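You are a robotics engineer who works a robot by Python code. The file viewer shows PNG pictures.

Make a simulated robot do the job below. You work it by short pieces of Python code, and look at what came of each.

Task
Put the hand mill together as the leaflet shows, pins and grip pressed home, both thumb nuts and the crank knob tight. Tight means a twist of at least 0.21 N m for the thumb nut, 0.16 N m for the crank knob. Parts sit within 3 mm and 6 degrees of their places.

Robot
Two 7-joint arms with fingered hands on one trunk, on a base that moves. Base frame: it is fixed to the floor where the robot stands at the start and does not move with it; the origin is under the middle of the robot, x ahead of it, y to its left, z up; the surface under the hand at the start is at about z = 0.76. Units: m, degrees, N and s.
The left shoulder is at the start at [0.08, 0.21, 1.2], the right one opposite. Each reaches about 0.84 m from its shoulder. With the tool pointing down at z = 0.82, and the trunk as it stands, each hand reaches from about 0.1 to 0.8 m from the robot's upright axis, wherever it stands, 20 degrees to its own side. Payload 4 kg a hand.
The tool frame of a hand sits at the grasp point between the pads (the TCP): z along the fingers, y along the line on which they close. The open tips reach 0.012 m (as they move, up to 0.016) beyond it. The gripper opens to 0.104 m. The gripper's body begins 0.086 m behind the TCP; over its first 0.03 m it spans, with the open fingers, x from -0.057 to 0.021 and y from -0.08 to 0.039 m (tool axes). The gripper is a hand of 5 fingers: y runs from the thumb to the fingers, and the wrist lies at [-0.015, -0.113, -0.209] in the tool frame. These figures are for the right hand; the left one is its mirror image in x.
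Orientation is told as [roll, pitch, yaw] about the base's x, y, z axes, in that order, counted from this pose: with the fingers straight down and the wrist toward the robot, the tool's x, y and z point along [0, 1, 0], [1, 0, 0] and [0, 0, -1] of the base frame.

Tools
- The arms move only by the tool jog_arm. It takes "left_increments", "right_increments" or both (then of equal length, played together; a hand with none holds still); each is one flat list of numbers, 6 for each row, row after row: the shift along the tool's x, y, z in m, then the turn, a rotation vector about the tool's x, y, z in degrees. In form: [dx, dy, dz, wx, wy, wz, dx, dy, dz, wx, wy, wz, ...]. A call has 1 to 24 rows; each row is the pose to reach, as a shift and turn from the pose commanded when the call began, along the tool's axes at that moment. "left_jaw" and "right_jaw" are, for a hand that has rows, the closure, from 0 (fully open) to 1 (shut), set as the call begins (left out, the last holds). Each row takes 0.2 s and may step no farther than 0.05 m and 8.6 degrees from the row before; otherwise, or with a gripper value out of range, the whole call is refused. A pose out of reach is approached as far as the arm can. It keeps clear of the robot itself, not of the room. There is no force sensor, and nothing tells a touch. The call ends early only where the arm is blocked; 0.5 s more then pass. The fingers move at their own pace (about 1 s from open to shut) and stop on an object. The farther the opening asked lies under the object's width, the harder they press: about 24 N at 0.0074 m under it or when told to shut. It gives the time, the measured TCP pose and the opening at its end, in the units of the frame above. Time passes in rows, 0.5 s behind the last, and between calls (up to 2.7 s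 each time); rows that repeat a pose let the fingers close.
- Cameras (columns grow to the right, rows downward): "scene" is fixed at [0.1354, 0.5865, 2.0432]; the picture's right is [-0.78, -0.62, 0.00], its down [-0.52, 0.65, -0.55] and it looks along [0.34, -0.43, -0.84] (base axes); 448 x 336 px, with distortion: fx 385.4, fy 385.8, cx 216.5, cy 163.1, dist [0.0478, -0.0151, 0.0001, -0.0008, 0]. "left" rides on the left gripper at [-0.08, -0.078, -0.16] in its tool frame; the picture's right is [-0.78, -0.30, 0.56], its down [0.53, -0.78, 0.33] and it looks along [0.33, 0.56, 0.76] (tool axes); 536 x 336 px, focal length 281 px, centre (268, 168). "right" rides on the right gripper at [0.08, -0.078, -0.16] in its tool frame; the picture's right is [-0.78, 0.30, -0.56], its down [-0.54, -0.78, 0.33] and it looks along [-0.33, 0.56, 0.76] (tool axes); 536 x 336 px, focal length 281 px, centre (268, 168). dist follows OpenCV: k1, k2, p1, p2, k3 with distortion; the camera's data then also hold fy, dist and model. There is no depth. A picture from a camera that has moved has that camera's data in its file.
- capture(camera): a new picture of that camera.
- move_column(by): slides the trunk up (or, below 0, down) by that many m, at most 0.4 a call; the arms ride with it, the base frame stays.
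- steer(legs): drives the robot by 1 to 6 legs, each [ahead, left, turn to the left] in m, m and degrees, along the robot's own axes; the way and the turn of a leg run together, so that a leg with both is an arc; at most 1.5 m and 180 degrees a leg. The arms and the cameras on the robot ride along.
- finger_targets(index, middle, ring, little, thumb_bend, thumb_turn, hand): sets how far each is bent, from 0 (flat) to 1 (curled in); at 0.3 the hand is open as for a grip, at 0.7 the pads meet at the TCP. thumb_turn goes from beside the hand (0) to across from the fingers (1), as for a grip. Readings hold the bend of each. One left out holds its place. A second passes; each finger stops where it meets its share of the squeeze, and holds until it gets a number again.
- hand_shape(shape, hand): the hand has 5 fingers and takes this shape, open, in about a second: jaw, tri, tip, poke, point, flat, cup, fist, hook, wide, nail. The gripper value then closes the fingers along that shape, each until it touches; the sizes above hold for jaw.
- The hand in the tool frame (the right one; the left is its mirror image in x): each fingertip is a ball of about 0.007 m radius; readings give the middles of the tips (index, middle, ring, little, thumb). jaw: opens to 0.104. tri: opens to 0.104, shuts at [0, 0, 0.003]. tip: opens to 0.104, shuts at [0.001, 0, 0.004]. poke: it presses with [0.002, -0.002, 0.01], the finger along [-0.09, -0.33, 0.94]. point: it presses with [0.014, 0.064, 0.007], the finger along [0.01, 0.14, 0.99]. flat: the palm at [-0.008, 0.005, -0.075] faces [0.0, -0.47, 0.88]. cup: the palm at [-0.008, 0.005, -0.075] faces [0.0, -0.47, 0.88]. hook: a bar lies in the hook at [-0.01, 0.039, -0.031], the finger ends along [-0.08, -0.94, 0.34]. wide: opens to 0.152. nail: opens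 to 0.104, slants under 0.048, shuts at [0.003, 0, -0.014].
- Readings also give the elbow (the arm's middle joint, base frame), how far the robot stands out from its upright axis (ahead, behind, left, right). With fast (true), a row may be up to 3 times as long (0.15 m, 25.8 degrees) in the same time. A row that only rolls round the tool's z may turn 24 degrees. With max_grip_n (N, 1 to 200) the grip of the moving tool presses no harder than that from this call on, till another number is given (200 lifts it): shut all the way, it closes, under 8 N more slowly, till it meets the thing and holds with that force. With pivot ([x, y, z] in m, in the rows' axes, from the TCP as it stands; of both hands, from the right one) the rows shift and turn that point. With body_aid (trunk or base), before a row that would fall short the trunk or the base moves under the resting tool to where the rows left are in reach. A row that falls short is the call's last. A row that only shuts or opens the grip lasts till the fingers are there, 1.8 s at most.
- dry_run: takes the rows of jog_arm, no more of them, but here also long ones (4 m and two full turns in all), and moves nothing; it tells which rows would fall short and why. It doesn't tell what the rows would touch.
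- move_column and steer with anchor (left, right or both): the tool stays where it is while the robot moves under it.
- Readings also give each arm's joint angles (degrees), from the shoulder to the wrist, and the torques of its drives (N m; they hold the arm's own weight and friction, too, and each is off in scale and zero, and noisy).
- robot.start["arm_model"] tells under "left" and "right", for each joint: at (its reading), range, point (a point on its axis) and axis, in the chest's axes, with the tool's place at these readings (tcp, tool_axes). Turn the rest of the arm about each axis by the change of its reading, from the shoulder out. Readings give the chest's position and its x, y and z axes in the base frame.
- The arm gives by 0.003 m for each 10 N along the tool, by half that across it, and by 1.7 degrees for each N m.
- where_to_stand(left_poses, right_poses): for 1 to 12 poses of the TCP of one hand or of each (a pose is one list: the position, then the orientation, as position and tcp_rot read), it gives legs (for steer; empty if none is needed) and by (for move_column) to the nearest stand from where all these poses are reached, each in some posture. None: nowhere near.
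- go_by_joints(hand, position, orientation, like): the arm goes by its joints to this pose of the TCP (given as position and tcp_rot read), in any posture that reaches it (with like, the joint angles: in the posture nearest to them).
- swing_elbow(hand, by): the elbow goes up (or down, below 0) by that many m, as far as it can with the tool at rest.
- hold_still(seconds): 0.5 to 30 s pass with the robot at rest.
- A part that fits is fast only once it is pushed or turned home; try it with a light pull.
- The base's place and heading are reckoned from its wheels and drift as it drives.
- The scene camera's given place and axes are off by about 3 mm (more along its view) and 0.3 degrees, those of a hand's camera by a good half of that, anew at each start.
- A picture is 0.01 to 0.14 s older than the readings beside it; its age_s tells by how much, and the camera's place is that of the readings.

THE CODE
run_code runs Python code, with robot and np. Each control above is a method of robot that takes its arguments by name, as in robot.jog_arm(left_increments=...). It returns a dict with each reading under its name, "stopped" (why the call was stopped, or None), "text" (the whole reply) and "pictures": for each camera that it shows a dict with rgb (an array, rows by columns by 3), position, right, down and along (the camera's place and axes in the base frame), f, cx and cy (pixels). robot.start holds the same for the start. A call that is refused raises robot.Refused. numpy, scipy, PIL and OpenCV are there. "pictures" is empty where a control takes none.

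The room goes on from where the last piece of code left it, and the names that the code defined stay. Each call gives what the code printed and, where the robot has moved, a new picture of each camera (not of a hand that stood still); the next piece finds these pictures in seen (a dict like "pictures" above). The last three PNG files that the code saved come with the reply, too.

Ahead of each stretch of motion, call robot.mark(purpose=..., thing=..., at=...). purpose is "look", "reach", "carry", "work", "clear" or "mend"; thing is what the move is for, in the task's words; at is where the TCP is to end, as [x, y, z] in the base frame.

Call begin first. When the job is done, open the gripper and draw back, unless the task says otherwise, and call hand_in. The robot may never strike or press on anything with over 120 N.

Request:
begin()

```text
The code runs in /workdir/runs/start0.
t: 0.0
left_position: [0.4543, 0.2646, 1.199]
left_tcp_rot: [0.0, 0.1, 0.0]
left_width: 0.1036
left_shape: jaw
left_bend: [0.3, 0.3, 0.3, 0.3, 0.3, 0.97]
left_fingertips: [[-0.0064, 0.058, 0.0027], [0.0113, 0.0585, 0.0033], [0.0287, 0.0598, -0.0006], [0.043, 0.0567, -0.0196], [0.0006, -0.0586, 0.0024]]
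left_joint angles: [52.1, 89.2, -36.9, 103.7, 71.5, -115.4, 36.5]
left_joint torques: [-0.34, 12.86, 3.35, -1.86, -0.45, 0.64, 0.03]
left_elbow: [0.2543, 0.4555, 1.1796]
right_position: [0.5482, -0.1271, 1.1973]
right_tcp_rot: [0.0, 0.0, -0.1]
right_width: 0.1033
right_shape: jaw
right_bend: [0.3, 0.3, 0.3, 0.3, 0.3, 0.97]
right_fingertips: [[0.0063, 0.0578, 0.0028], [-0.0104, 0.0588, 0.0043], [-0.0284, 0.0588, 0.0001], [-0.0425, 0.0572, -0.0202], [0.0003, -0.0589, 0.0017]]
right_joint angles: [19.0, 88.2, -39.2, 85.4, 45.6, -115.5, 38.6]
right_joint torques: [0.38, 14.46, 3.87, 0.65, -0.36, 0.66, -0.04]
right_elbow: [0.3567, -0.3193, 1.1735]
trunk travel left (down, up): [-0.575, 0.265]
robot x, y, heading: [0.0007, 0.0032, -0.1]
stands out: [0.625, 0.27, 0.532, 0.393]
chest position: [0.0029, 0.0013, 1.1999]
chest axes: [[1.0, 0.0, -0.0029], [0.0, 1.0, -0.0005], [0.0029, 0.0005, 1.0]]
at 0 s; pictures: scene, right, left
```

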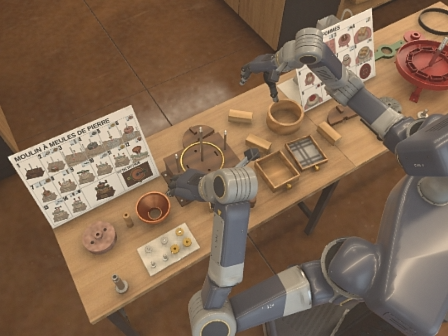

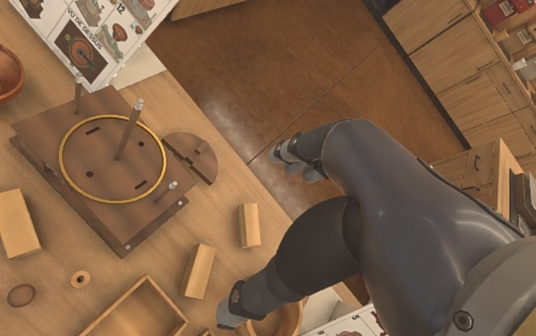

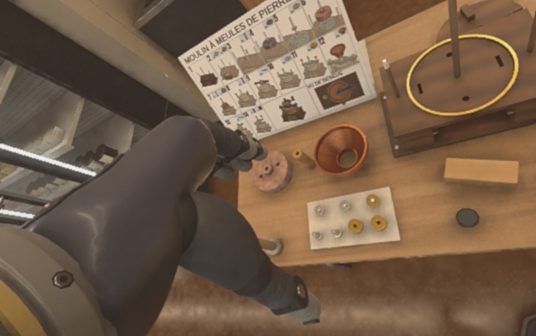

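```python
import numpy as np, cv2, json
from PIL import Image
print(robot.start.keys())
for k,v in robot.start.items():
    if k not in ('pictures','text'): print(k, v)
P=robot.start['pictures']
for c in P:
    print(c,{k:v for k,v in P[c].items() if k!='rgb'})
def save(img,name,scale=1,box=None):
    if box is not None:
        img=img[box[1]:box[3],box[0]:box[2]]
    im=cv2.resize(img,None,fx=scale,fy=scale,interpolation=cv2.INTER_CUBIC)
    Image.fromarray(im).save(name)
save(P['scene']['rgb'],'s.png',3)
save(P['left']['rgb'],'l.png',3)
save(P['right']['rgb'],'r.png',3)
```

```text
dict_keys(['stopped', 'text', 't', 'left_position', 'left_tcp_rot', 'left_width', 'left_shape', 'left_bend', 'left_fingertips', 'left_joint angles', 'left_joint torques', 'left_elbow', 'right_position', 'right_tcp_rot', 'right_width', 'right_shape', 'right_bend', 'right_fingertips', 'right_joint angles', 'right_joint torques', 'right_elbow', 'trunk travel left (down, up)', 'robot x, y, heading', 'stands out', 'chest position', 'chest axes', 'pictures', 'arm_model'])
stopped None
t 0.0
left_position [0.4543, 0.2646, 1.199]
left_tcp_rot [0.0, 0.1, 0.0]
left_width 0.1036
left_shape jaw
left_bend [0.3, 0.3, 0.3, 0.3, 0.3, 0.97]
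left_fingertips [[-0.0064, 0.058, 0.0027], [0.0113, 0.0585, 0.0033], [0.0287, 0.0598, -0.0006], [0.043, 0.0567, -0.0196], [0.0006, -0.0586, 0.0024]]
left_joint angles [52.1, 89.2, -36.9, 103.7, 71.5, -115.4, 36.5]
left_joint torques [-0.34, 12.86, 3.35, -1.86, -0.45, 0.64, 0.03]
left_elbow [0.2543, 0.4555, 1.1796]
right_position [0.5482, -0.1271, 1.1973]
right_tcp_rot [0.0, 0.0, -0.1]
right_width 0.1033
right_shape jaw
right_bend [0.3, 0.3, 0.3, 0.3, 0.3, 0.97]
right_fingertips [[0.0063, 0.0578, 0.0028], [-0.0104, 0.0588, 0.0043], [-0.0284, 0.0588, 0.0001], [-0.0425, 0.0572, -0.0202], [0.0003, -0.0589, 0.0017]]
right_joint angles [19.0, 88.2, -39.2, 85.4, 45.6, -115.5, 38.6]
right_joint torques [0.38, 14.46, 3.87, 0.65, -0.36, 0.66, -0.04]
right_elbow [0.3567, -0.3193, 1.1735]
trunk travel left (down, up) [-0.575, 0.265]
robot x, y, heading [0.0007, 0.0032, -0.1]
stands out [0.625, 0.27, 0.532, 0.393]
chest position [0.0029, 0.0013, 1.1999]
chest axes [[1.0, 0.0, -0.0029], [0.0, 1.0, -0.0005], [0.0029, 0.0005, 1.0]]
arm_model {'left': {'at': [52.15, 89.23, -36.9, 103.74, 71.49, -115.41, 36.49], 'range': [[-107.0, 107.0], [-66.0, 124.0], [-147.0, 147.0], [2.0, 147.0], [-164.0, 164.0], [-115.0, 115.0], [-172.0, 172.0]], 'point': [[0.0763, 0.2093, 0.0704], [0.0765, 0.2094, 0.0004], [0.1318, 0.2804, -0.0006], [0.2511, 0.4534, -0.019], [0.2675, 0.3882, 0.0524], [0.3325, 0.2785, 0.2116], [0.3749, 0.2786, 0.1559]], 'axis': [[-0.0029, -0.0005, 1.0], [0.7896, -0.6136, 0.0019], [-0.6136, -0.7895, 0.0113], [0.6282, -0.4968, -0.5988], [-0.3189, 0.5376, -0.7806], [-0.4736, -0.8038, -0.3601], [-0.6047, -0.0005, 0.7964]], 'slides': [False, False, False, False, False, False, False], 'tcp': [0.4468, 0.2636, 0.0028], 'tool_axes': [[-0.0002, 1.0, 0.0005], [1.0, 0.0002, 0.0036], [0.0036, 0.0005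, -1.0]]}, 'right': {'at': [18.96, 88.2, -39.23, 85.43, 45.6, -115.51, 38.57], 'range': [[-107.0, 107.0], [-66.0, 124.0], [-147.0, 147.0], [2.0, 147.0], [-164.0, 164.0], [-115.0, 115.0], [-172.0, 172.0]], 'point': [[0.0763, -0.2107, 0.0702], [0.0765, -0.2106, 0.0002], [0.1616, -0.2399, -0.0024], [0.3556, -0.3198, -0.0239], [0.366, -0.2585, 0.0518], [0.4274, -0.1438, 0.209], [0.4698, -0.1438, 0.1533]], 'axis': [[0.0029, 0.0005, -1.0], [-0.3248, -0.9458, -0.0014], [0.9454, -0.3247, -0.0288], [-0.2347, -0.7394, 0.631], [0.3007, 0.5621, 0.7705], [0.4963, -0.7821, 0.3769], [0.6056, 0.0008, -0.7958]], 'slides': [False, False, False, False, False, False, False], 'tcp': [0.5418, -0.1286, 0.0003], 'tool_axes': [[-0.0002, 1.0, 0.0008], [1.0, 0.0001, 0.0047], [0.0047, 0.0008, -1.0]]}}
scene {'position': array([0.1354, 0.5865, 2.0432]), 'right': array([-0.7807, -0.6248,  0.    ]), 'down': array([-0.5225,  0.6529, -0.5484]), 'along': array([ 0.3426, -0.4281, -0.8362]), 'f': 385.4, 'cx': 216.5, 'cy': 163.1, 'fy': 385.8, 'dist': array([ 0.0478, -0.0151,  0.0001, -0.0008,  0.    ]), 'model': 'radial', 'age_s': 0.064}
right {'position': array([ 0.4703, -0.0468,  1.3566]), 'right': array([ 0.2964, -0.7764,  0.5561]), 'down': array([-0.7778, -0.5342, -0.3313]), 'along': array([ 0.5542, -0.3344, -0.7622]), 'f': 280.9, 'cx': 268.0, 'cy': 168.0, 'age_s': 0.041}
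left {'position': array([0.3761, 0.1847, 1.36  ]), 'right': array([-0.2961, -0.778 , -0.5542]), 'down': array([-0.7779,  0.5331, -0.3328]), 'along': array([ 0.5543,  0.3326, -0.763 ]), 'f': 280.9, 'cx': 268.0, 'cy': 168.0, 'age_s': 0.049}
at 0 s; pictures: s.png, l.png, r.png
```

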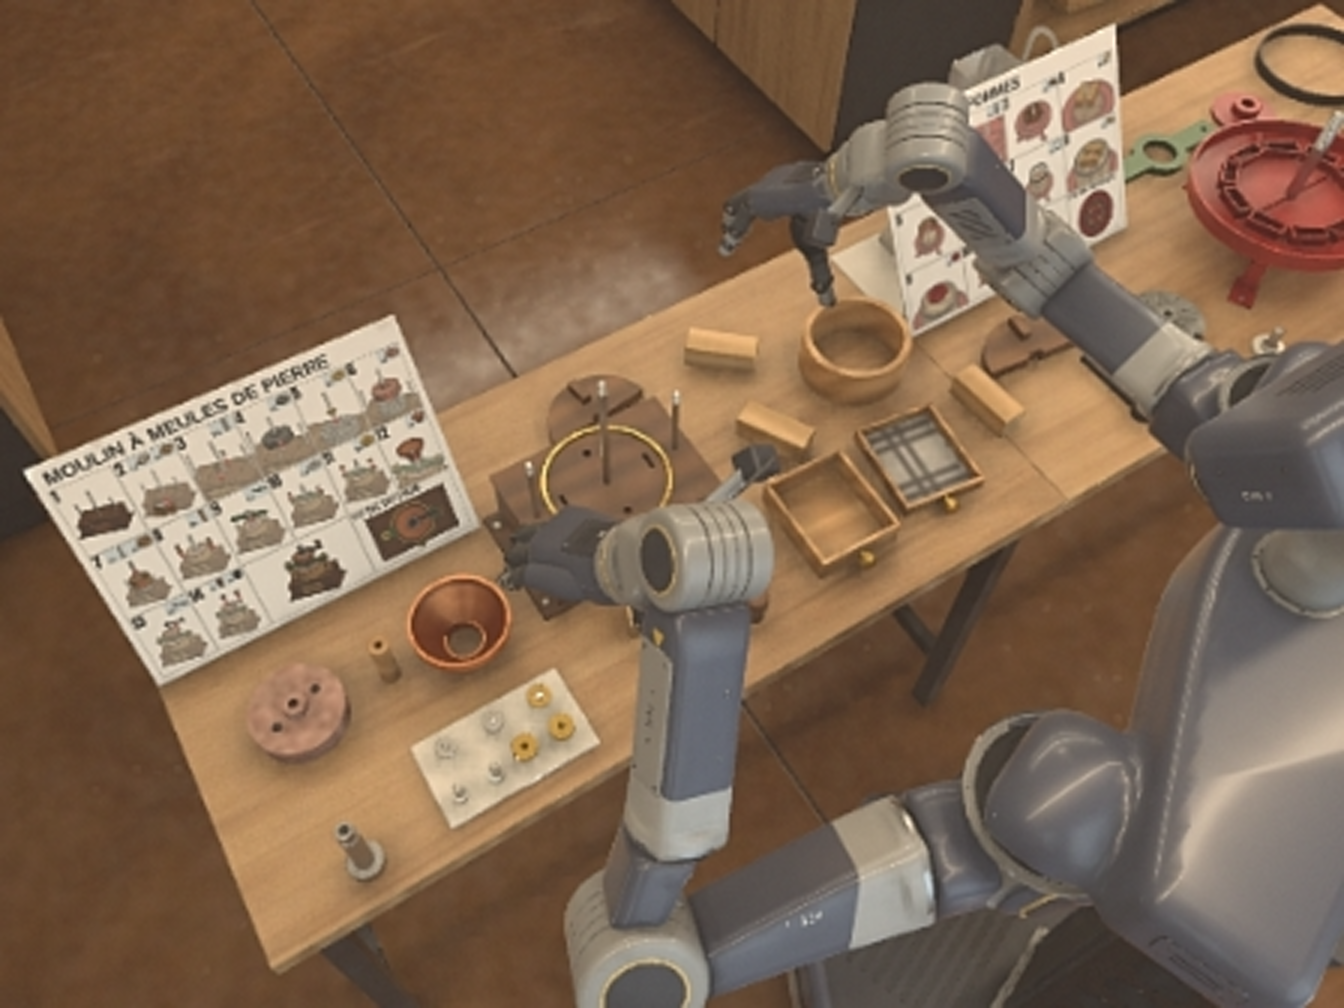

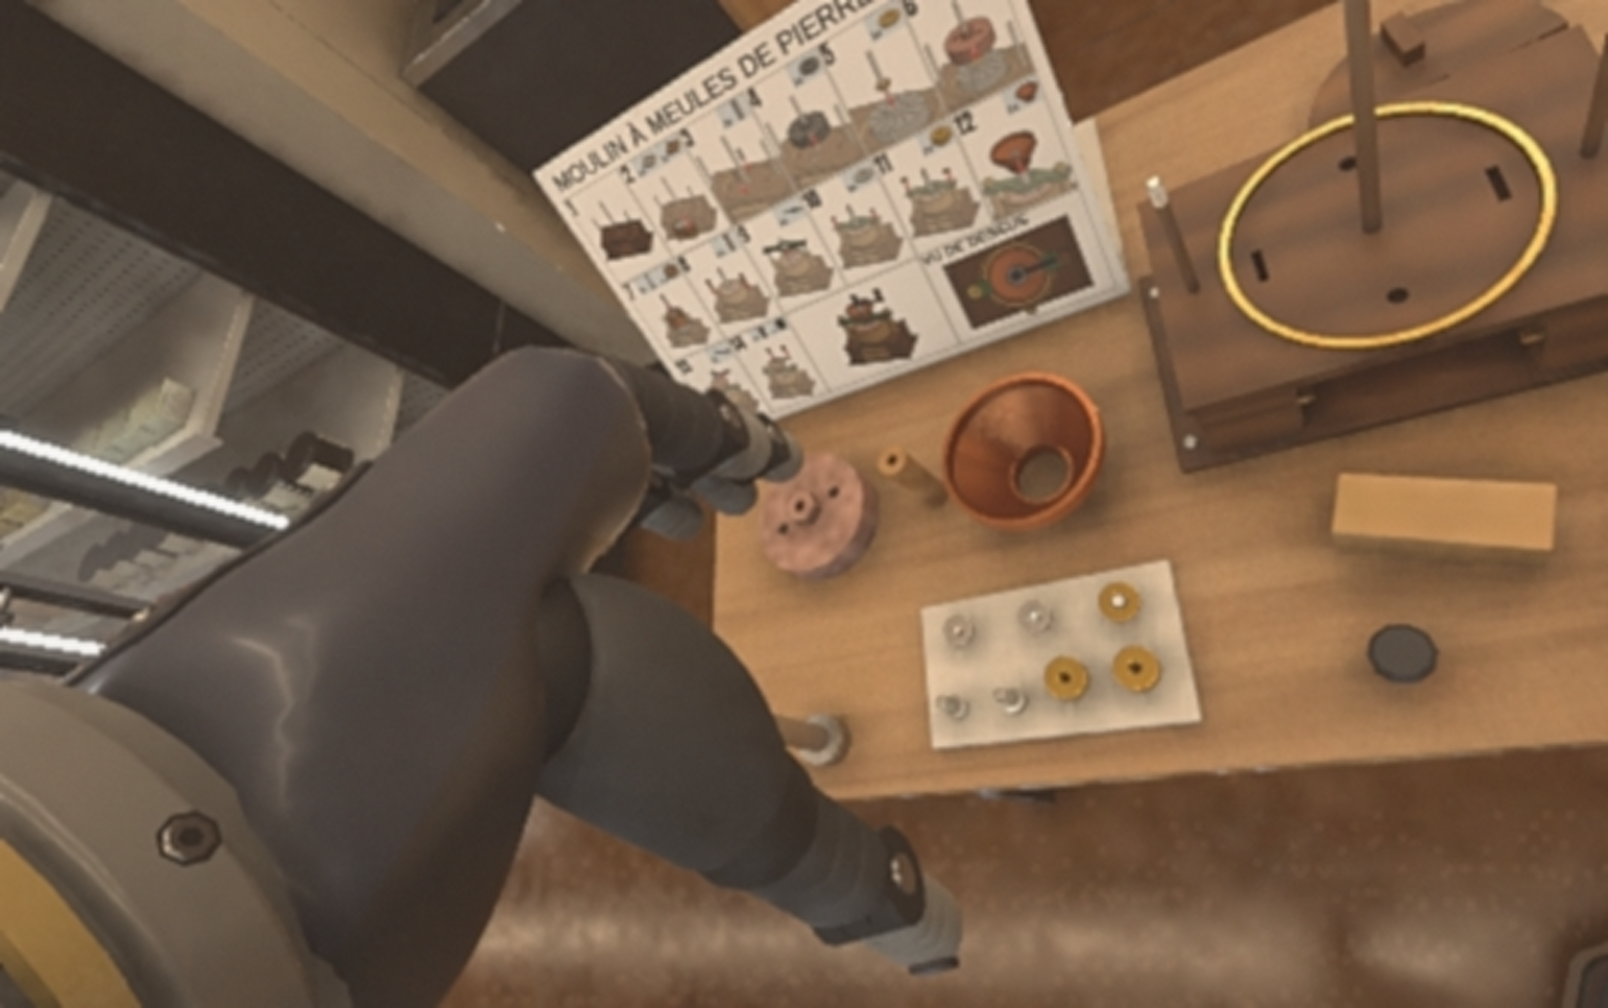

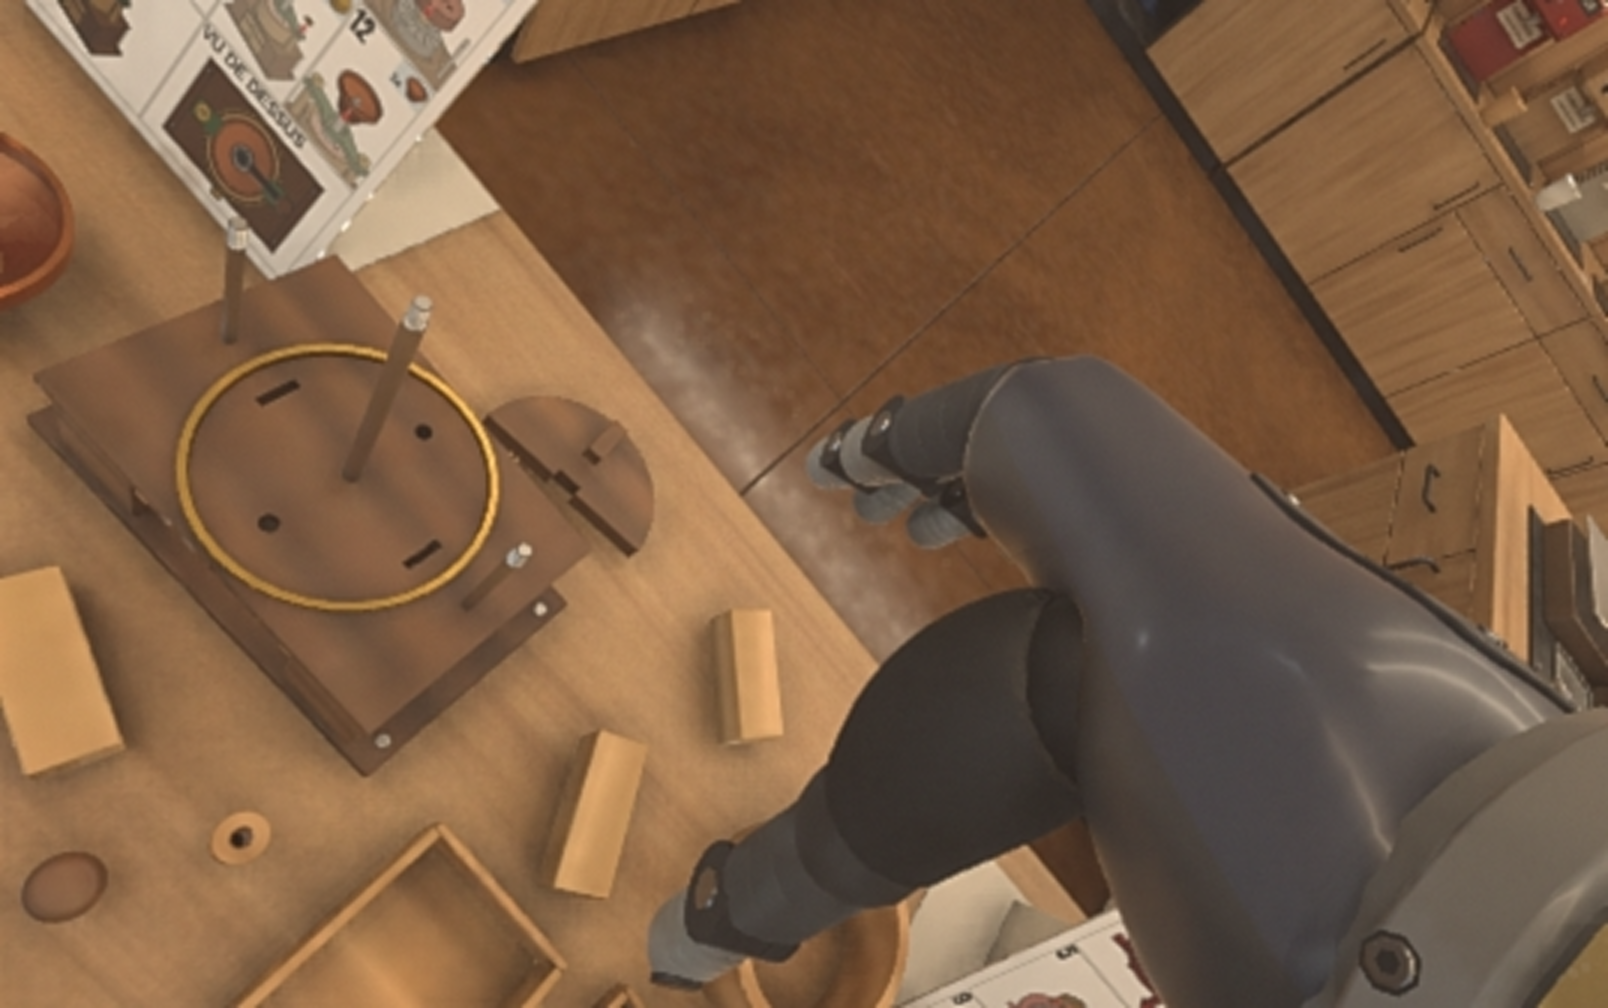

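```python
from scipy.spatial.transform import Rotation as Rot
def camR(c): return np.array([c['right'],c['down'],c['along']]).T
def camK(c): return np.array([[c['f'],0,c['cx']],[0,c.get('fy',c['f']),c['cy']],[0,0,1.]])
def camD(c): return np.array(c['dist'],float) if 'dist' in c else np.zeros(5)
def proj(c,X):
    X=np.asarray(X,float); sh=X.shape[:-1]
    Y=(X.reshape(-1,3)-c['position'])@camR(c)
    x=Y[:,0]/Y[:,2]; y=Y[:,1]/Y[:,2]
    k1,k2,p1,p2,k3=camD(c); r2=x*x+y*y
    s=1+k1*r2+k2*r2*r2+k3*r2**3
    xd=x*s+2*p1*x*y+p2*(r2+2*x*x); yd=y*s+p1*(r2+2*y*y)+2*p2*x*y
    K=camK(c)
    uv=np.stack([K[0,0]*xd+K[0,2],K[1,1]*yd+K[1,2]],-1)
    uv[Y[:,2]<=0]=-1e4
    return uv.reshape(*sh,2)
def ray(c,uv):
    p=cv2.undistortPoints(np.array(uv,float).reshape(1,1,2),camK(c),camD(c)).ravel()
    d=camR(c)@np.array([p[0],p[1],1]); return d/np.linalg.norm(d)
def onz(c,uv,z):
    d=ray(c,uv); return c['position']+d*(z-c['position'][2])/d[2]
def tri(*obs):
    A=np.zeros((3,3));b=np.zeros(3)
    for c,uv in obs:
        d=ray(c,uv);M=np.eye(3)-np.outer(d,d);A+=M;b+=M@c['position']
    X=np.linalg.solve(A,b)
    return X,[np.round(proj(c,X)-np.array(uv),1).tolist() for c,uv in obs]
def u3(u,v,s=3,box=(0,0)): return ((u+.5)/s-.5+box[0],(v+.5)/s-.5+box[1])
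def topdown(c,z,x0,x1,y0,y1,res=0.001,grid=0.05):
    xs=np.arange(x1,x0,-res); ys=np.arange(y1,y0,-res)
    X,Y=np.meshgrid(xs,ys,indexing='ij')
    uv=proj(c,np.stack([X,Y,np.full_like(X,z)],-1)).astype(np.float32)
    im=cv2.remap(c['rgb'],uv[...,0],uv[...,1],cv2.INTER_CUBIC)
    if grid:
        for x in np.arange(np.ceil(x0/grid)*grid,x1,grid):
            r=int(round((x1-x)/res)); cv2.line(im,(0,r),(12,r),(0,255,255),1); cv2.putText(im,'%.2f'%x,(14,r+4),0,0.4,(0,255,255),1)
            for y in np.arange(np.ceil(y0/grid)*grid,y1,grid):
                q=int(round((y1-y)/res)); cv2.drawMarker(im,(q,r),(0,255,255),cv2.MARKER_CROSS,5,1)
        for y in np.arange(np.ceil(y0/grid)*grid,y1,grid):
            q=int(round((y1-y)/res)); cv2.putText(im,'%.2f'%y,(q-15,12),0,0.4,(0,255,255),1)
    return im
S0,L0,R0=P['scene'],P['left'],P['right']
np.set_printoptions(precision=4,suppress=True)
print('spindle top',tri((S0,u3(603,384)),(R0,u3(421,302))))
print('spindle base',tri((S0,u3(606,482)),(R0,u3(351,476)),(L0,u3(1372,228))))
print('left stud top',tri((S0,u3(529,464)),(R0,u3(238,223)),(L0,u3(1154,182))))
print('left stud base',tri((R0,u3(229,340)),(L0,u3(1193,290))))
print('right stud top',tri((S0,u3(676,393)),(R0,u3(523,550))))
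print('right stud base',tri((S0,u3(675,446)),(R0,u3(468,604)),(L0,u3(1590,154))))
print('hole near',tri((R0,u3(268,523)),(L0,u3(1398,295))))
print('hole far',tri((R0,u3(424,432)),(L0,u3(1347,163))))
print('leaf TL',tri((S0,u3(24,468)),(L0,u3(532,172))))
print('leaf BL',tri((S0,u3(160,685)),(L0,u3(775,418))))
print('leaf BR',tri((S0,u3(481,527)),(L0,u3(1130,290)),(R0,u3(275,278))))
print('mat',tri((S0,u3(411,745)),(L0,u3(921,608))),tri((S0,u3(555,670)),(L0,u3(1169,561))),tri((S0,u3(599,741)),(L0,u3(1201,720))))
Image.fromarray(topdown(S0,0.76,0.15,0.9,-1.0,0.8,0.001,0.1)).save('td.png')
```

```text
spindle top (array([0.6697, 0.0018, 1.0493]), [[0.0, 0.1], [0.1, -0.1]])
spindle base (array([0.6737, 0.0033, 0.8548]), [[-0.2, -0.0], [0.1, -1.3], [1.9, 0.6]])
left stud top (array([0.7063, 0.0944, 0.9661]), [[-0.3, 0.2], [-0.2, -1.5], [1.9, -0.1]])
left stud base (array([0.7097, 0.0958, 0.8505]), [[0.3, -1.5], [1.2, 0.8]])
right stud top (array([ 0.6363, -0.088 ,  0.9702]), [[0.1, 0.1], [0.2, -0.3]])
right stud base (array([ 0.6387, -0.0881,  0.8594]), [[-0.6, 0.4], [-0.1, -0.7], [3.3, -0.7]])
hole near (array([0.6278, 0.0204, 0.8564]), [[0.3, -1.4], [1.4, 0.7]])
hole far (array([ 0.7225, -0.0135,  0.8534]), [[0.4, -1.6], [1.5, 0.8]])
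leaf TL (array([1.0777, 0.4571, 1.0304]), [[0.0, 0.6], [-0.1, -0.8]])
leaf BL (array([1.0264, 0.4973, 0.6372]), [[-0.5, -1.5], [0.3, 1.7]])
leaf BR (array([0.7888, 0.119 , 0.7843]), [[-0.5, -0.8], [-0.5, 0.2], [-1.0, 1.7]])
mat (array([0.6537, 0.3786, 0.7729]), [[-0.3, -0.3], [0.2, 0.6]]) (array([0.5914, 0.2034, 0.763 ]), [[-0.6, -0.5], [0.8, 1.2]]) (array([0.4909, 0.2396, 0.7651]), [[-0.4, -0.2], [0.6, 0.7]])
at 0 s; pictures: td.png
```

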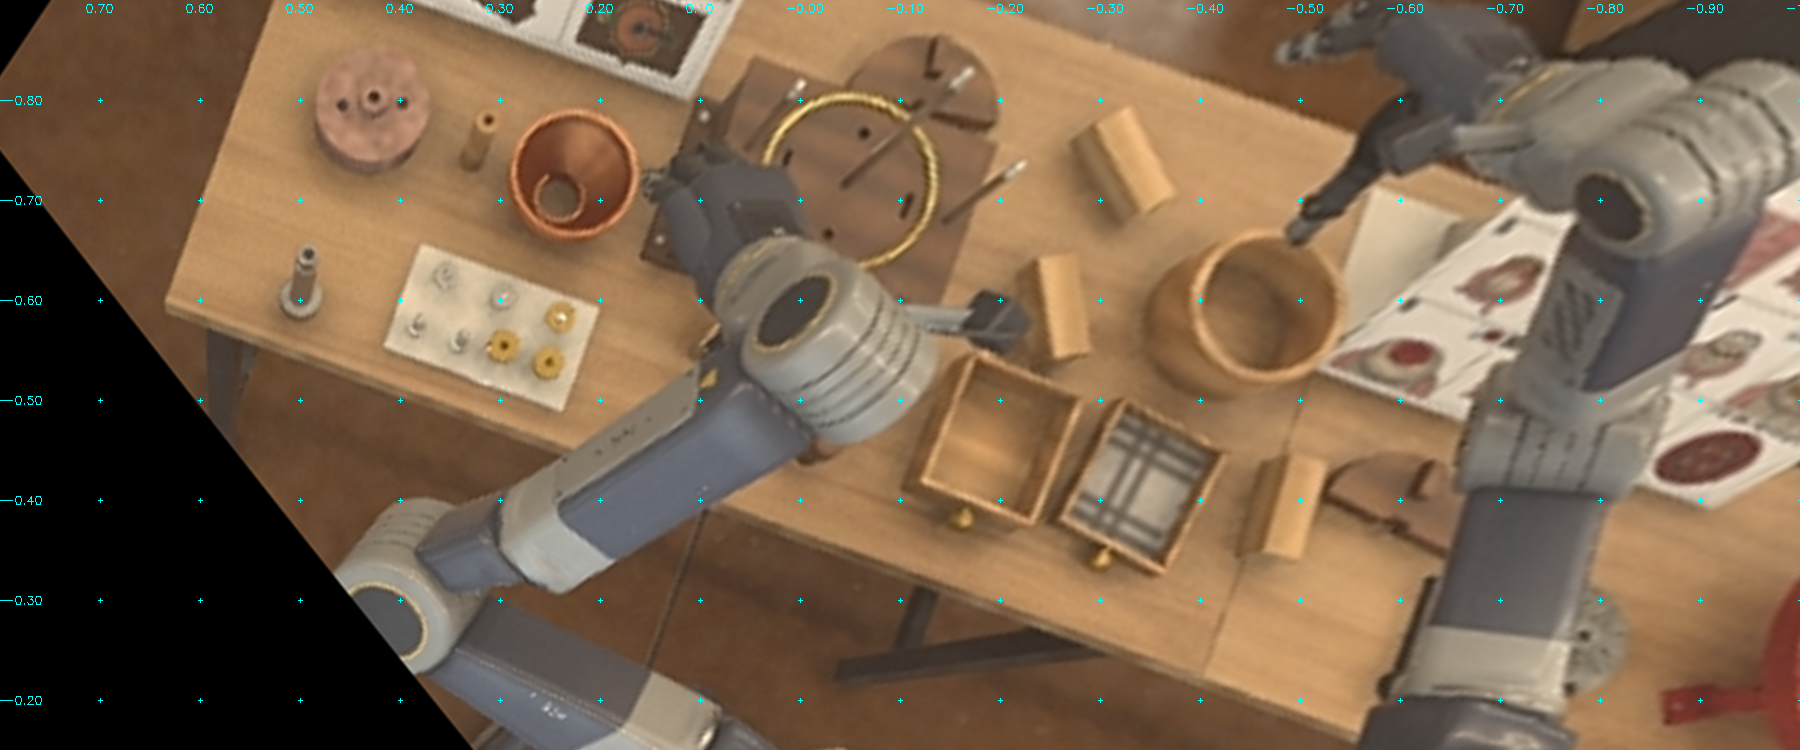

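```python
Image.fromarray(topdown(S0,0.76,-0.1,0.7,-1.7,-0.3,0.001,0.1)).save('td.png')
save(S0['rgb'],'s1.png',8,(0,100,170,235))
save(L0['rgb'],'l1.png',7,(170,0,385,145))
```

```text
at 0 s; pictures: td.png, s1.png, l1.png
```

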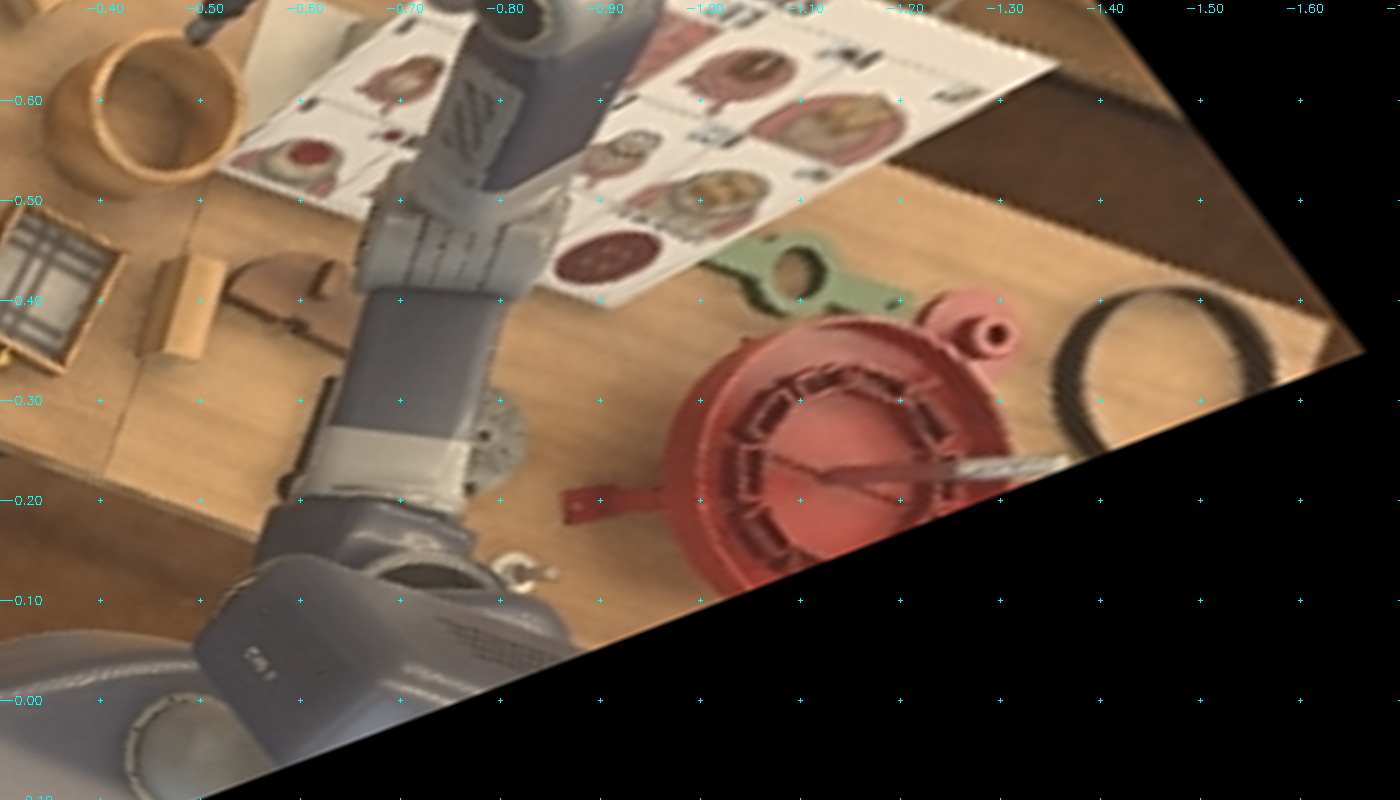

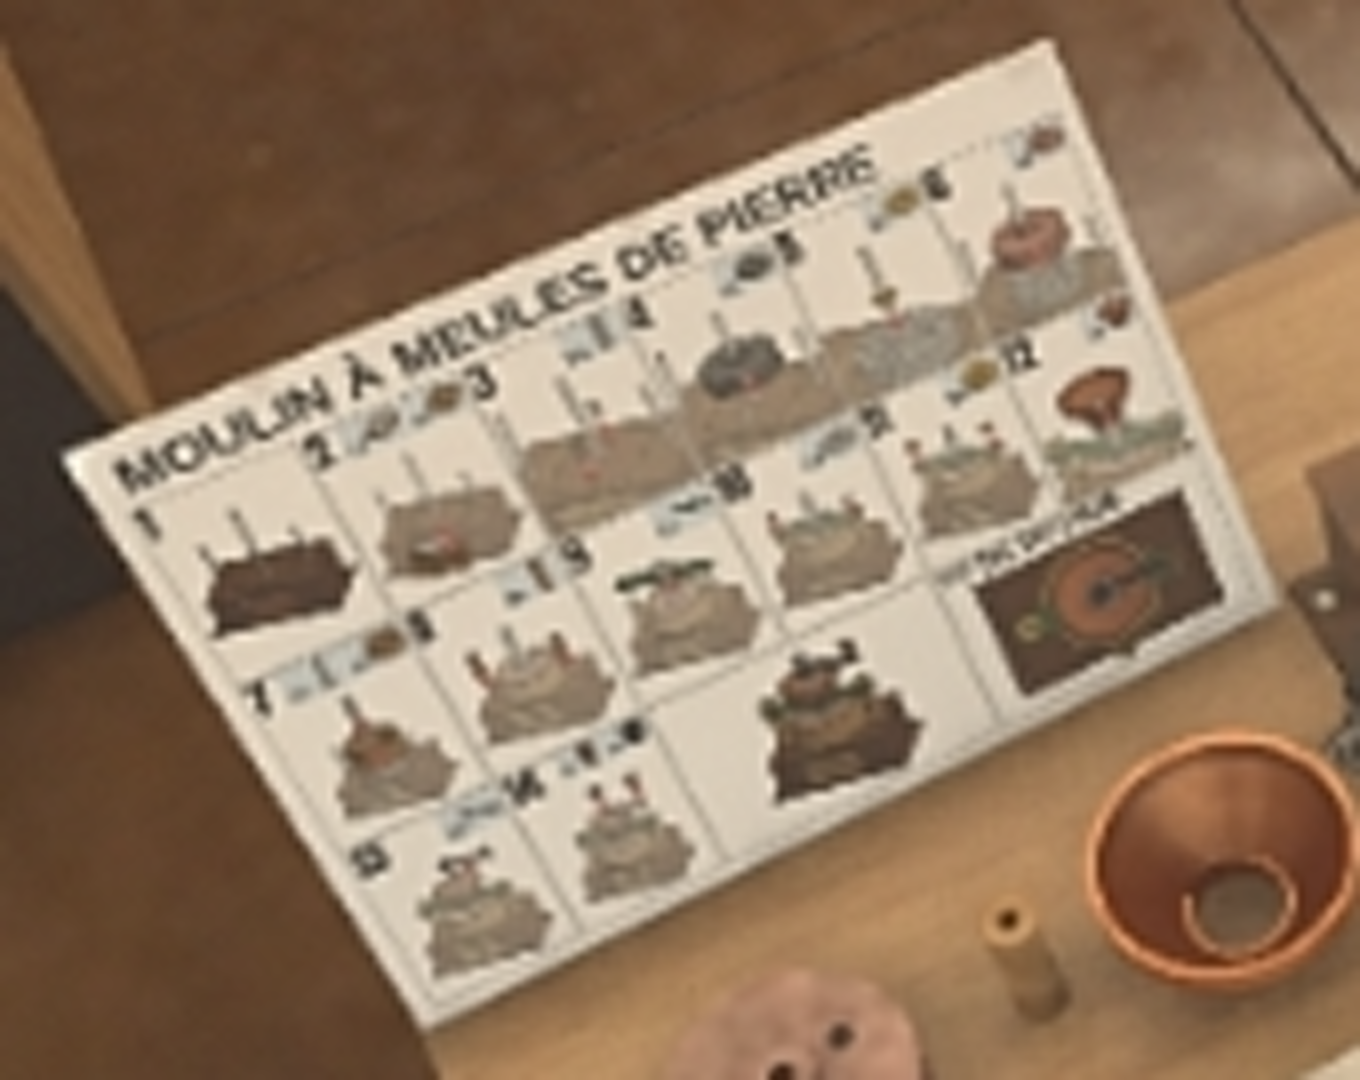

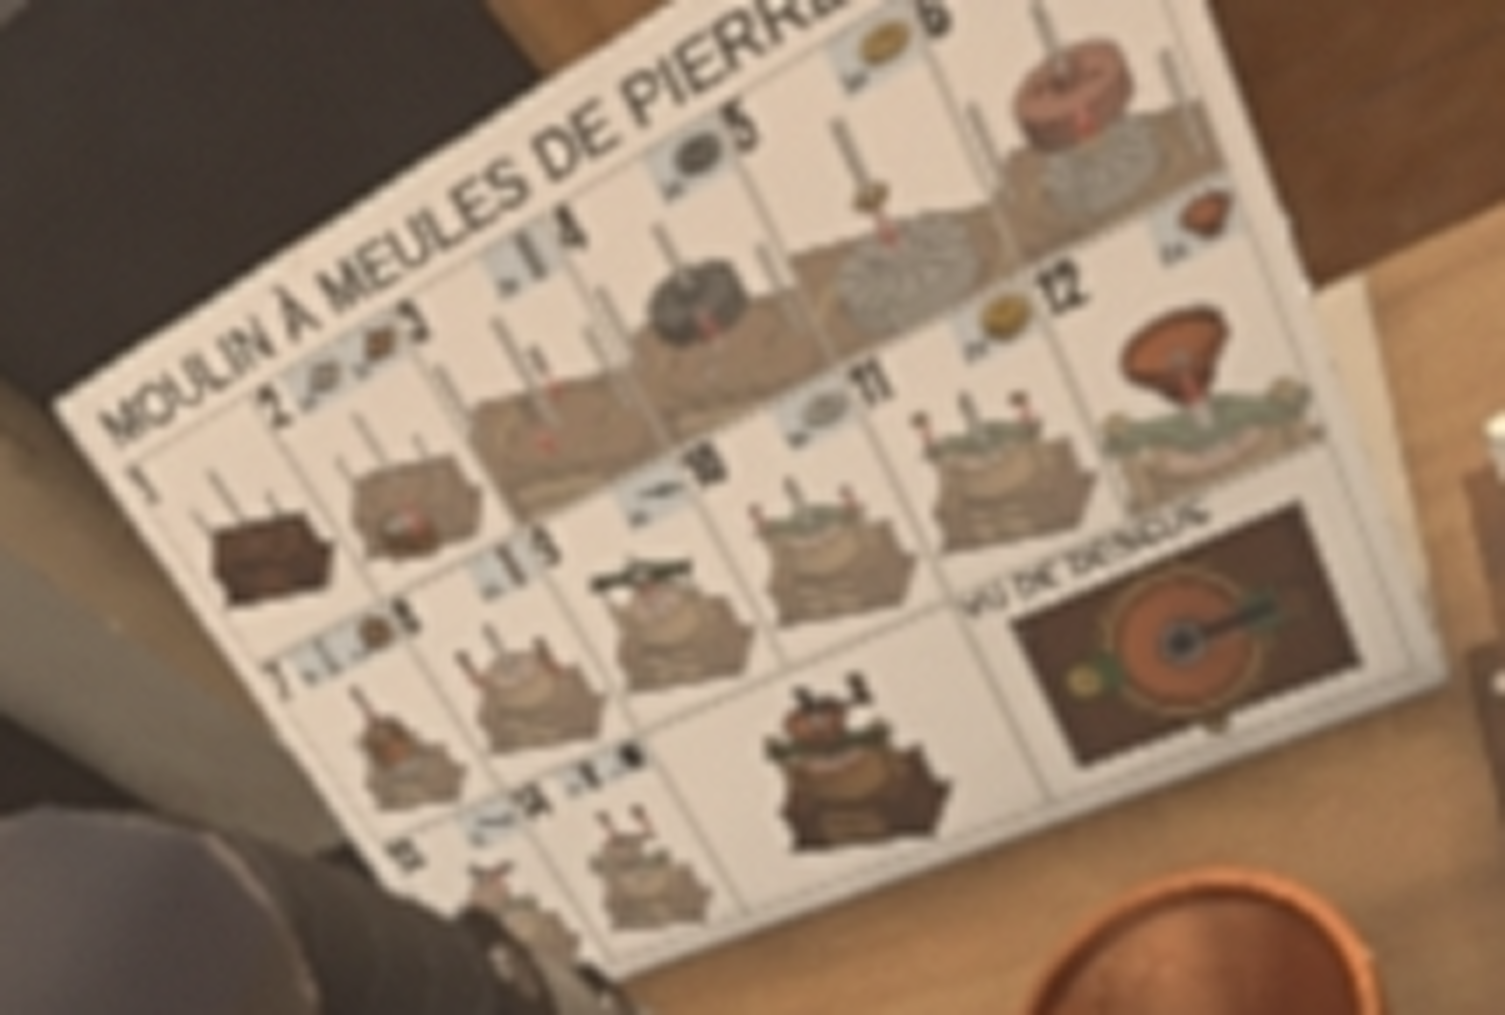

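```python
from scipy.optimize import least_squares
def leafpts(p):
    o=p[:3];yaw,tilt,W,H=p[3:]
    a=np.array([np.cos(yaw),np.sin(yaw),0]); l=np.array([-np.sin(yaw),np.cos(yaw),0])
    up=a*np.sin(tilt)+np.array([0,0,np.cos(tilt)])
    return dict(BR=o,BL=o+l*W,TL=o+l*W+up*H,TR=o+up*H),l,up
obs=[(S0,'TL',u3(60,455,8,(0,100))),(S0,'TR',u3(1050,38,8,(0,100))),(S0,'BR',u3(1283,605,8,(0,100))),(S0,'BL',u3(425,1032,8,(0,100))),
(L0,'TL',u3(52,402,7,(170,0))),(L0,'BL',u3(620,980,7,(170,0))),(L0,'BR',u3(1448,678,7,(170,0))),(R0,'BR',u3(275,278))]
f=lambda p:np.concatenate([proj(c,leafpts(p)[0][k])-uv for c,k,uv in obs])
r=least_squares(f,[0.79,0.12,0.77,-0.33,0.4,0.37,0.28]);LP=r.x
print(LP,np.degrees(LP[3:5]),r.fun.round(1));print(leafpts(LP))

RT0=np.array([[0,1,0],[1,0,0],[0,0,-1.]])
def rpy2R(rpy): return Rot.from_euler('xyz',rpy,degrees=True).as_matrix()@RT0
def R2rpy(R): return Rot.from_matrix(R@RT0.T).as_euler('xyz',degrees=True)
def Rz(a): return Rot.from_euler('z',a,degrees=True).as_matrix()
def Rv(v): return Rot.from_rotvec(v,degrees=True).as_matrix()
AM=robot.start['arm_model']
def rod(a,t):
    K=np.array([[0,-a[2],a[1]],[a[2],0,-a[0]],[-a[1],a[0],0]]);return np.eye(3)+np.sin(t)*K+(1-np.cos(t))*K@K
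def fk_chest(h,q):
    m=AM[h];R=np.eye(3);t=np.zeros(3);pts=[];axs=[]
    for i in range(7):
        a=np.array(m['axis'][i]);a=a/np.linalg.norm(a);p=np.array(m['point'][i])
        pts.append(R@p+t);axs.append(R@a)
        Ri=rod(a,np.radians(q[i]-m['at'][i]));ti=p-Ri@p
        t=R@ti+t;R=R@Ri
    return R@np.array(m['tcp'])+t,R@np.array(m['tool_axes']).T,np.array(pts),np.array(axs)
ST=dict(robot.start)
print(fk_chest('left',ST['left_joint angles'])[:2])
import inspect
print([a for a in dir(robot) if not a.startswith('_')])
```

```text
[ 0.8181  0.1208  0.7348 -0.3619  0.3503  0.3957  0.326 ] [-20.735   20.0701] [  3.6  -0.8  -1.7   2.7  -4.6   2.3   3.8  -3.6  -1.2  -1.7 -10.1   3.
  -2.1   3.5   5.2   4.8]
({'BR': array([0.8181, 0.1208, 0.7348]), 'BL': array([0.9582, 0.4909, 0.7348]), 'TL': array([1.0629, 0.4513, 1.041 ]), 'TR': array([0.9228, 0.0812, 1.041 ])}, array([0.354 , 0.9352, 0.    ]), array([ 0.3209, -0.1215,  0.9393]))
(array([0.4469, 0.2633, 0.0027]), array([[ 0.0003,  1.    ,  0.003 ],
       [ 1.    , -0.0003, -0.0006],
       [-0.0006,  0.003 , -1.    ]]))
['Refused', 'start']
at 0 s; pictures: none, as the robot has not moved
```

```python
for c,k,uv in obs:
    print(k,np.round(uv,1),onz(c,uv,0.77) if k[0]=='B' else (onz(c,uv,0.98),onz(c,uv,1.02)))
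save(R0['rgb'],'r1.png',7,(0,0,200,130))
```

```text
TL [  7.1 156.4] (array([1.1255, 0.4524, 0.98  ]), array([1.0883, 0.4574, 1.02  ]))
TR [130.8 104.3] (array([0.9753, 0.0374, 0.98  ]), array([0.9437, 0.0581, 1.02  ]))
BR [159.9 175.2] [0.7929 0.1149 0.77  ]
BL [ 52.7 228.6] [0.9354 0.5103 0.77  ]
TL [177.  57.] (array([1.1813, 0.4991, 0.98  ]), array([1.0965, 0.466 , 1.02  ]))
BL [258.1 139.6] [0.9109 0.439  0.77  ]
BR [376.4  96.4] [0.7982 0.1162 0.77  ]
BR [91.3 92.3] [0.8014 0.124  0.77  ]
at 0 s; pictures: r1.png
```

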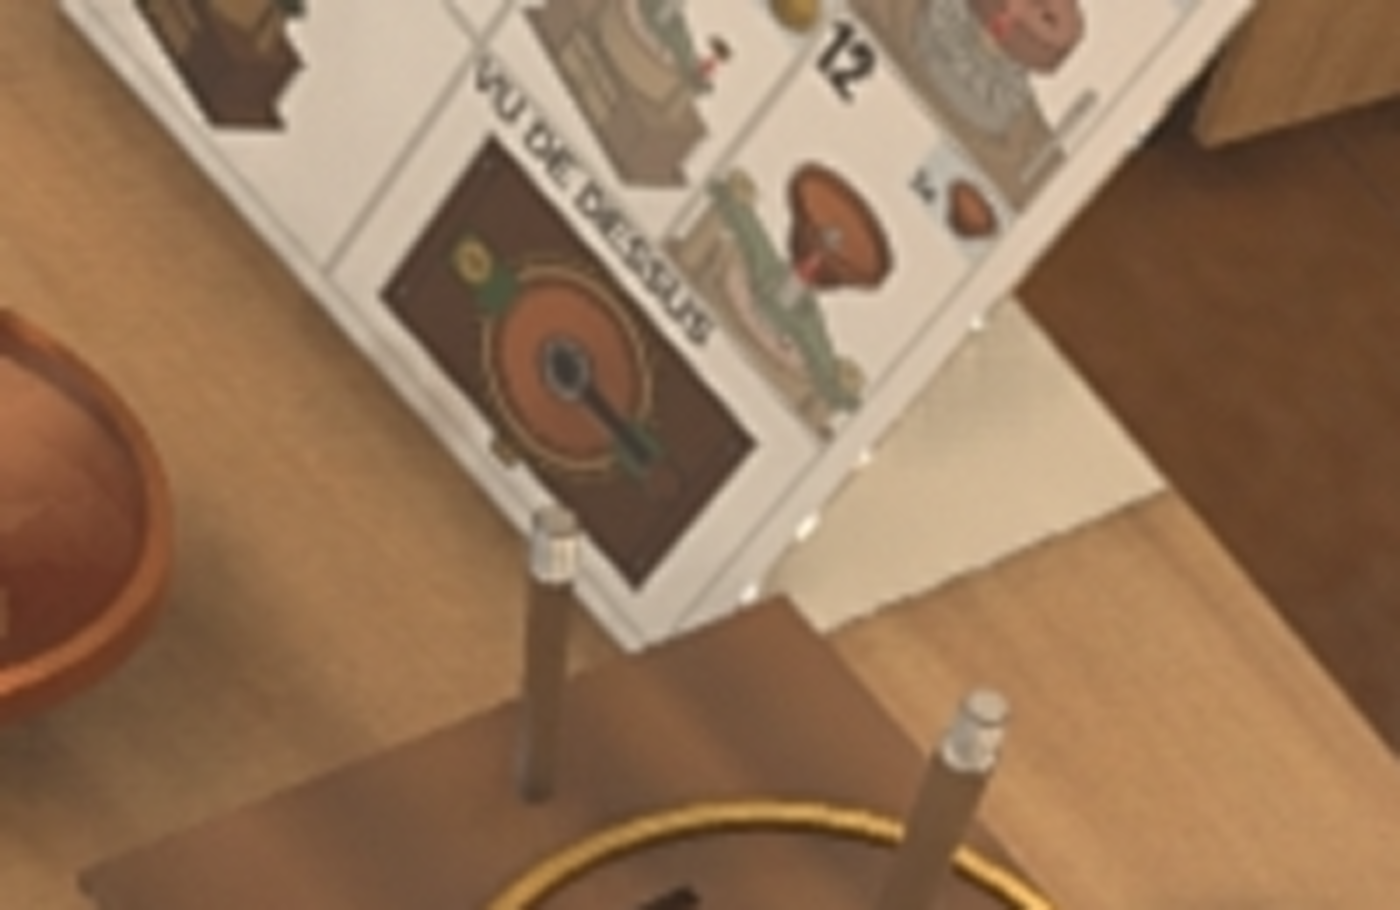

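```python
obs2=[o for o in obs if not (o[0] is L0 and o[1]=='BL')]
f=lambda p:np.concatenate([proj(c,leafpts(p)[0][k])-uv for c,k,uv in obs2])
r=least_squares(f,[0.79,0.12,0.77,-0.33,0.4,0.37,0.28]);LP=r.x
print(LP,np.degrees(LP[3:5]),r.fun.round(1));print(leafpts(LP))

lib='''
from scipy.spatial.transform import Slerp
from scipy.interpolate import PchipInterpolator
PICS=[]   # every picture with its readings
STAND=[0]
def meas(h): return np.array(ST[h+'_position']),rpy2R(ST[h+'_tcp_rot'])
def keep(cam,c):
    c=dict(c);c['cam']=cam;c['stand']=STAND[0];c['id']=len(PICS)
    for h in('left','right'): c[h+'_pose']=meas(h); c[h+'_tips']=np.array(ST[h+'_fingertips'])
    PICS.append(c);return c
def upd(r):
    for k,v in r.items():
        if k!='pictures': ST[k]=v
    if r.get('stopped'): print('STOPPED:',r['stopped'])
    return r
def cap(cam):
    r=upd(robot.capture(camera=cam));c=keep(cam,r['pictures'][cam]);print('pic',c['id'],cam);return c
CMD={}
def sync(*hs):
    for h in hs or ('left','right'): CMD[h]=meas(h)
def state(h):
    p,R=meas(h);print(h,'t',ST['t'],'pos',p,'rpy',ST[h+'_tcp_rot'],'w',ST[h+'_width'],'q',ST[h+'_joint angles'],'bend',ST[h+'_bend'])
def ang(A,B): return np.degrees(Rot.from_matrix(A.T@B).magnitude())
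def path(p0,R0,wps,v=0.04,w=7.5,ease=True,n=None):
    """smooth rows through waypoints [(p,R[,v])]"""
    Ps=[np.array(p0,float)]+[np.array(x[0],float) for x in wps];Rs=[R0]+[x[1] for x in wps]
    vs=[x[2] if len(x)>2 else v for x in wps]
    d=[max(np.linalg.norm(Ps[i+1]-Ps[i])/vs[i],ang(Rs[i],Rs[i+1])/w,1e-3) for i in range(len(wps))]
    s=np.r_[0,np.cumsum(d)]
    sl=Slerp(s,Rot.from_matrix(Rs))
    pi=PchipInterpolator(s,np.array(Ps),axis=0)
    N=n or max(1,int(np.ceil(s[-1]+(1 if ease and s[-1]>2 else 0))))
    while True:
        if ease and N>2:
            st=np.ones(N);st[0]=st[-1]=0.5
        else: st=np.ones(N)
        u=np.clip(np.cumsum(st)/st.sum()*s[-1],0,s[-1])
        rows=[(pi(x),sl(x).as_matrix()) for x in u]
        pr=[(Ps[0],Rs[0])]+rows
        if all(np.linalg.norm(pr[i+1][0]-pr[i][0])<0.049 and ang(pr[i][1],pr[i+1][1])<8.5 for i in range(N)): return rows
        N+=1
def incs(p0,R0,rows):
    out=[]
    for p,R in rows: out+=list(R0.T@(p-p0))+list(Rot.from_matrix(R0.T@R).as_rotvec(degrees=True))
    return [float(x) for x in out]
def play(rows,jaw=None,free=True,**kw):
    """rows: {hand:[(p,R)]}"""
    N=max(len(x) for x in rows.values())
    rows={h:x+[x[-1]]*(N-len(x)) for h,x in rows.items()}
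    nch=int(np.ceil(N/24));edges=np.linspace(0,N,nch+1).round().astype(int)
    for a,b in zip(edges[:-1],edges[1:]):
        args=dict(kw)
        for h in rows:
            args[h+'_increments']=incs(*CMD[h],rows[h][a:b])
            if jaw and jaw.get(h) is not None and a==0: args[h+'_jaw']=float(jaw[h])
        r=upd(robot.jog_arm(**args))
        for h in rows: CMD[h]=rows[h][b-1]
        if r.get('stopped'):
            print(r['text']);sync(*rows);return r
    for h in rows:
        p,R=meas(h)
        print(h,'at',p,ST[h+'_tcp_rot'],'w',ST[h+'_width'],'err mm',((p-CMD[h][0])*1000).round(1),'deg',Rot.from_matrix(R@CMD[h][1].T).as_rotvec(degrees=True).round(1),'t',ST['t'])
        if free: sync(h)
    return r
def go(h,wps,jaw=None,v=0.04,w=7.5,free=True,hold=0,ease=True,n=None,**kw):
    rows=path(*CMD[h],wps,v,w,ease,n);rows+=[rows[-1]]*hold
    return play({h:rows},{h:jaw},free,**kw)
def dry(h,wps):
    r=robot.dry_run(**{h+'_increments':incs(*CMD[h],[x[:2] for x in wps])});print(r['text']);return r
def chest():
    return np.array(ST['chest position']),np.array(ST['chest axes']).T
def ik(h,p,R,q0,ch=None,it=60,center=0.02):
    cp,cR=ch or chest();p=cR.T@(np.array(p)-cp);R=cR.T@R
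    lim=np.array(AM[h]['range']);q=np.array(q0,float)
    def f(q):
        pp,RR,_,_=fk_chest(h,q)
        return np.r_[(pp-p)*1000,Rot.from_matrix(RR@R.T).as_rotvec(degrees=True)*3,(q-q0)*0.005,center*50*((q-lim.mean(1))/(lim[:,1]-lim[:,0])*2)**4]
    r=least_squares(f,np.clip(q,lim[:,0]+.6,lim[:,1]-.6),bounds=(lim[:,0]+.5,lim[:,1]-.5),max_nfev=it)
    pts=fk_chest(h,r.x)[2]@cR.T+cp
    return r.x,np.linalg.norm(r.fun[:3]),np.linalg.norm(r.fun[3:6])/3,pts
def leg(x,y,th):
    x0,y0,t0=ST['robot x, y, heading'];d=Rz(-t0)[:2,:2]@np.array([x-x0,y-y0]);a=np.radians(th-t0)
    if abs(a)>1e-4:
        V=np.array([[np.sin(a),-(1-np.cos(a))],[1-np.cos(a),np.sin(a)]])/a;d=np.linalg.solve(V,d)
    return [float(d[0]),float(d[1]),float(th-t0)]
TH=-20.5
nT=Rz(TH)[:,0];tT=Rz(TH)[:,1];ez=np.array([0,0,1.])
def TB(n,t,z): return nT*n+tT*t+ez*z
def BT(p): return np.array([p@nT,p@tT,p[2]])
def RT(yaw=0,pitch=0,roll=0): return Rz(TH+yaw)@Rv([0,pitch,0])@Rv([roll,0,0])@RT0
def mark(purpose,thing,at): robot.mark(purpose=purpose,thing=thing,at=[float(x) for x in at])
'''
exec(lib);sync()
S0=keep('scene',S0);L0=keep('left',L0);R0=keep('right',R0)
MOUNT={}
for c in (L0,R0):
    p,R=meas(c['cam']);MOUNT[c['cam']]=(R.T@(c['position']-p),R.T@camR(c));print(MOUNT[c['cam']])
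def vcam(h,p,R):
    o,M=MOUNT[h];A=R@M
    return dict(position=p+R@o,right=A[:,0],down=A[:,1],along=A[:,2],f=280.9,cx=268.,cy=168.)
pts,l_,up_=leafpts(LP)
for k in pts: print(k,BT(pts[k]))
print(BT(np.array([0.671,0.002,1.05])))
```

```text
[ 0.7888  0.1183  0.786  -0.3405  0.575   0.4169  0.2906] [-19.5097  32.9478] [ 0.5  0.3 -0.9  0.2 -0.3 -1.  -0.5 -0.4 -0.2 -0.2 -0.5 -0.5 -0.6  1.5]
({'BR': array([0.7888, 0.1183, 0.786 ]), 'BL': array([0.928 , 0.5112, 0.786 ]), 'TL': array([1.077 , 0.4584, 1.0299]), 'TR': array([0.9378, 0.0655, 1.0299])}, array([0.334 , 0.9426, 0.    ]), array([ 0.5126, -0.1816,  0.8392]))
(array([-0.0799, -0.0785, -0.1609]), array([[-0.778 ,  0.5331,  0.3326],
       [-0.2951, -0.7773,  0.5556],
       [ 0.5547,  0.3342,  0.762 ]]))
(array([ 0.0802, -0.078 , -0.1593]), array([[-0.7759, -0.5356, -0.3334],
       [ 0.2978, -0.7769,  0.5548],
       [-0.5561,  0.3313,  0.7622]]))
BR [0.6974 0.3871 0.786 ]
BL [0.6902 0.8039 0.786 ]
TL [0.8483 0.8066 1.0299]
TR [0.8555 0.3898 1.0299]
[0.6278 0.2369 1.05  ]
at 0 s; pictures: none, as the robot has not moved
```

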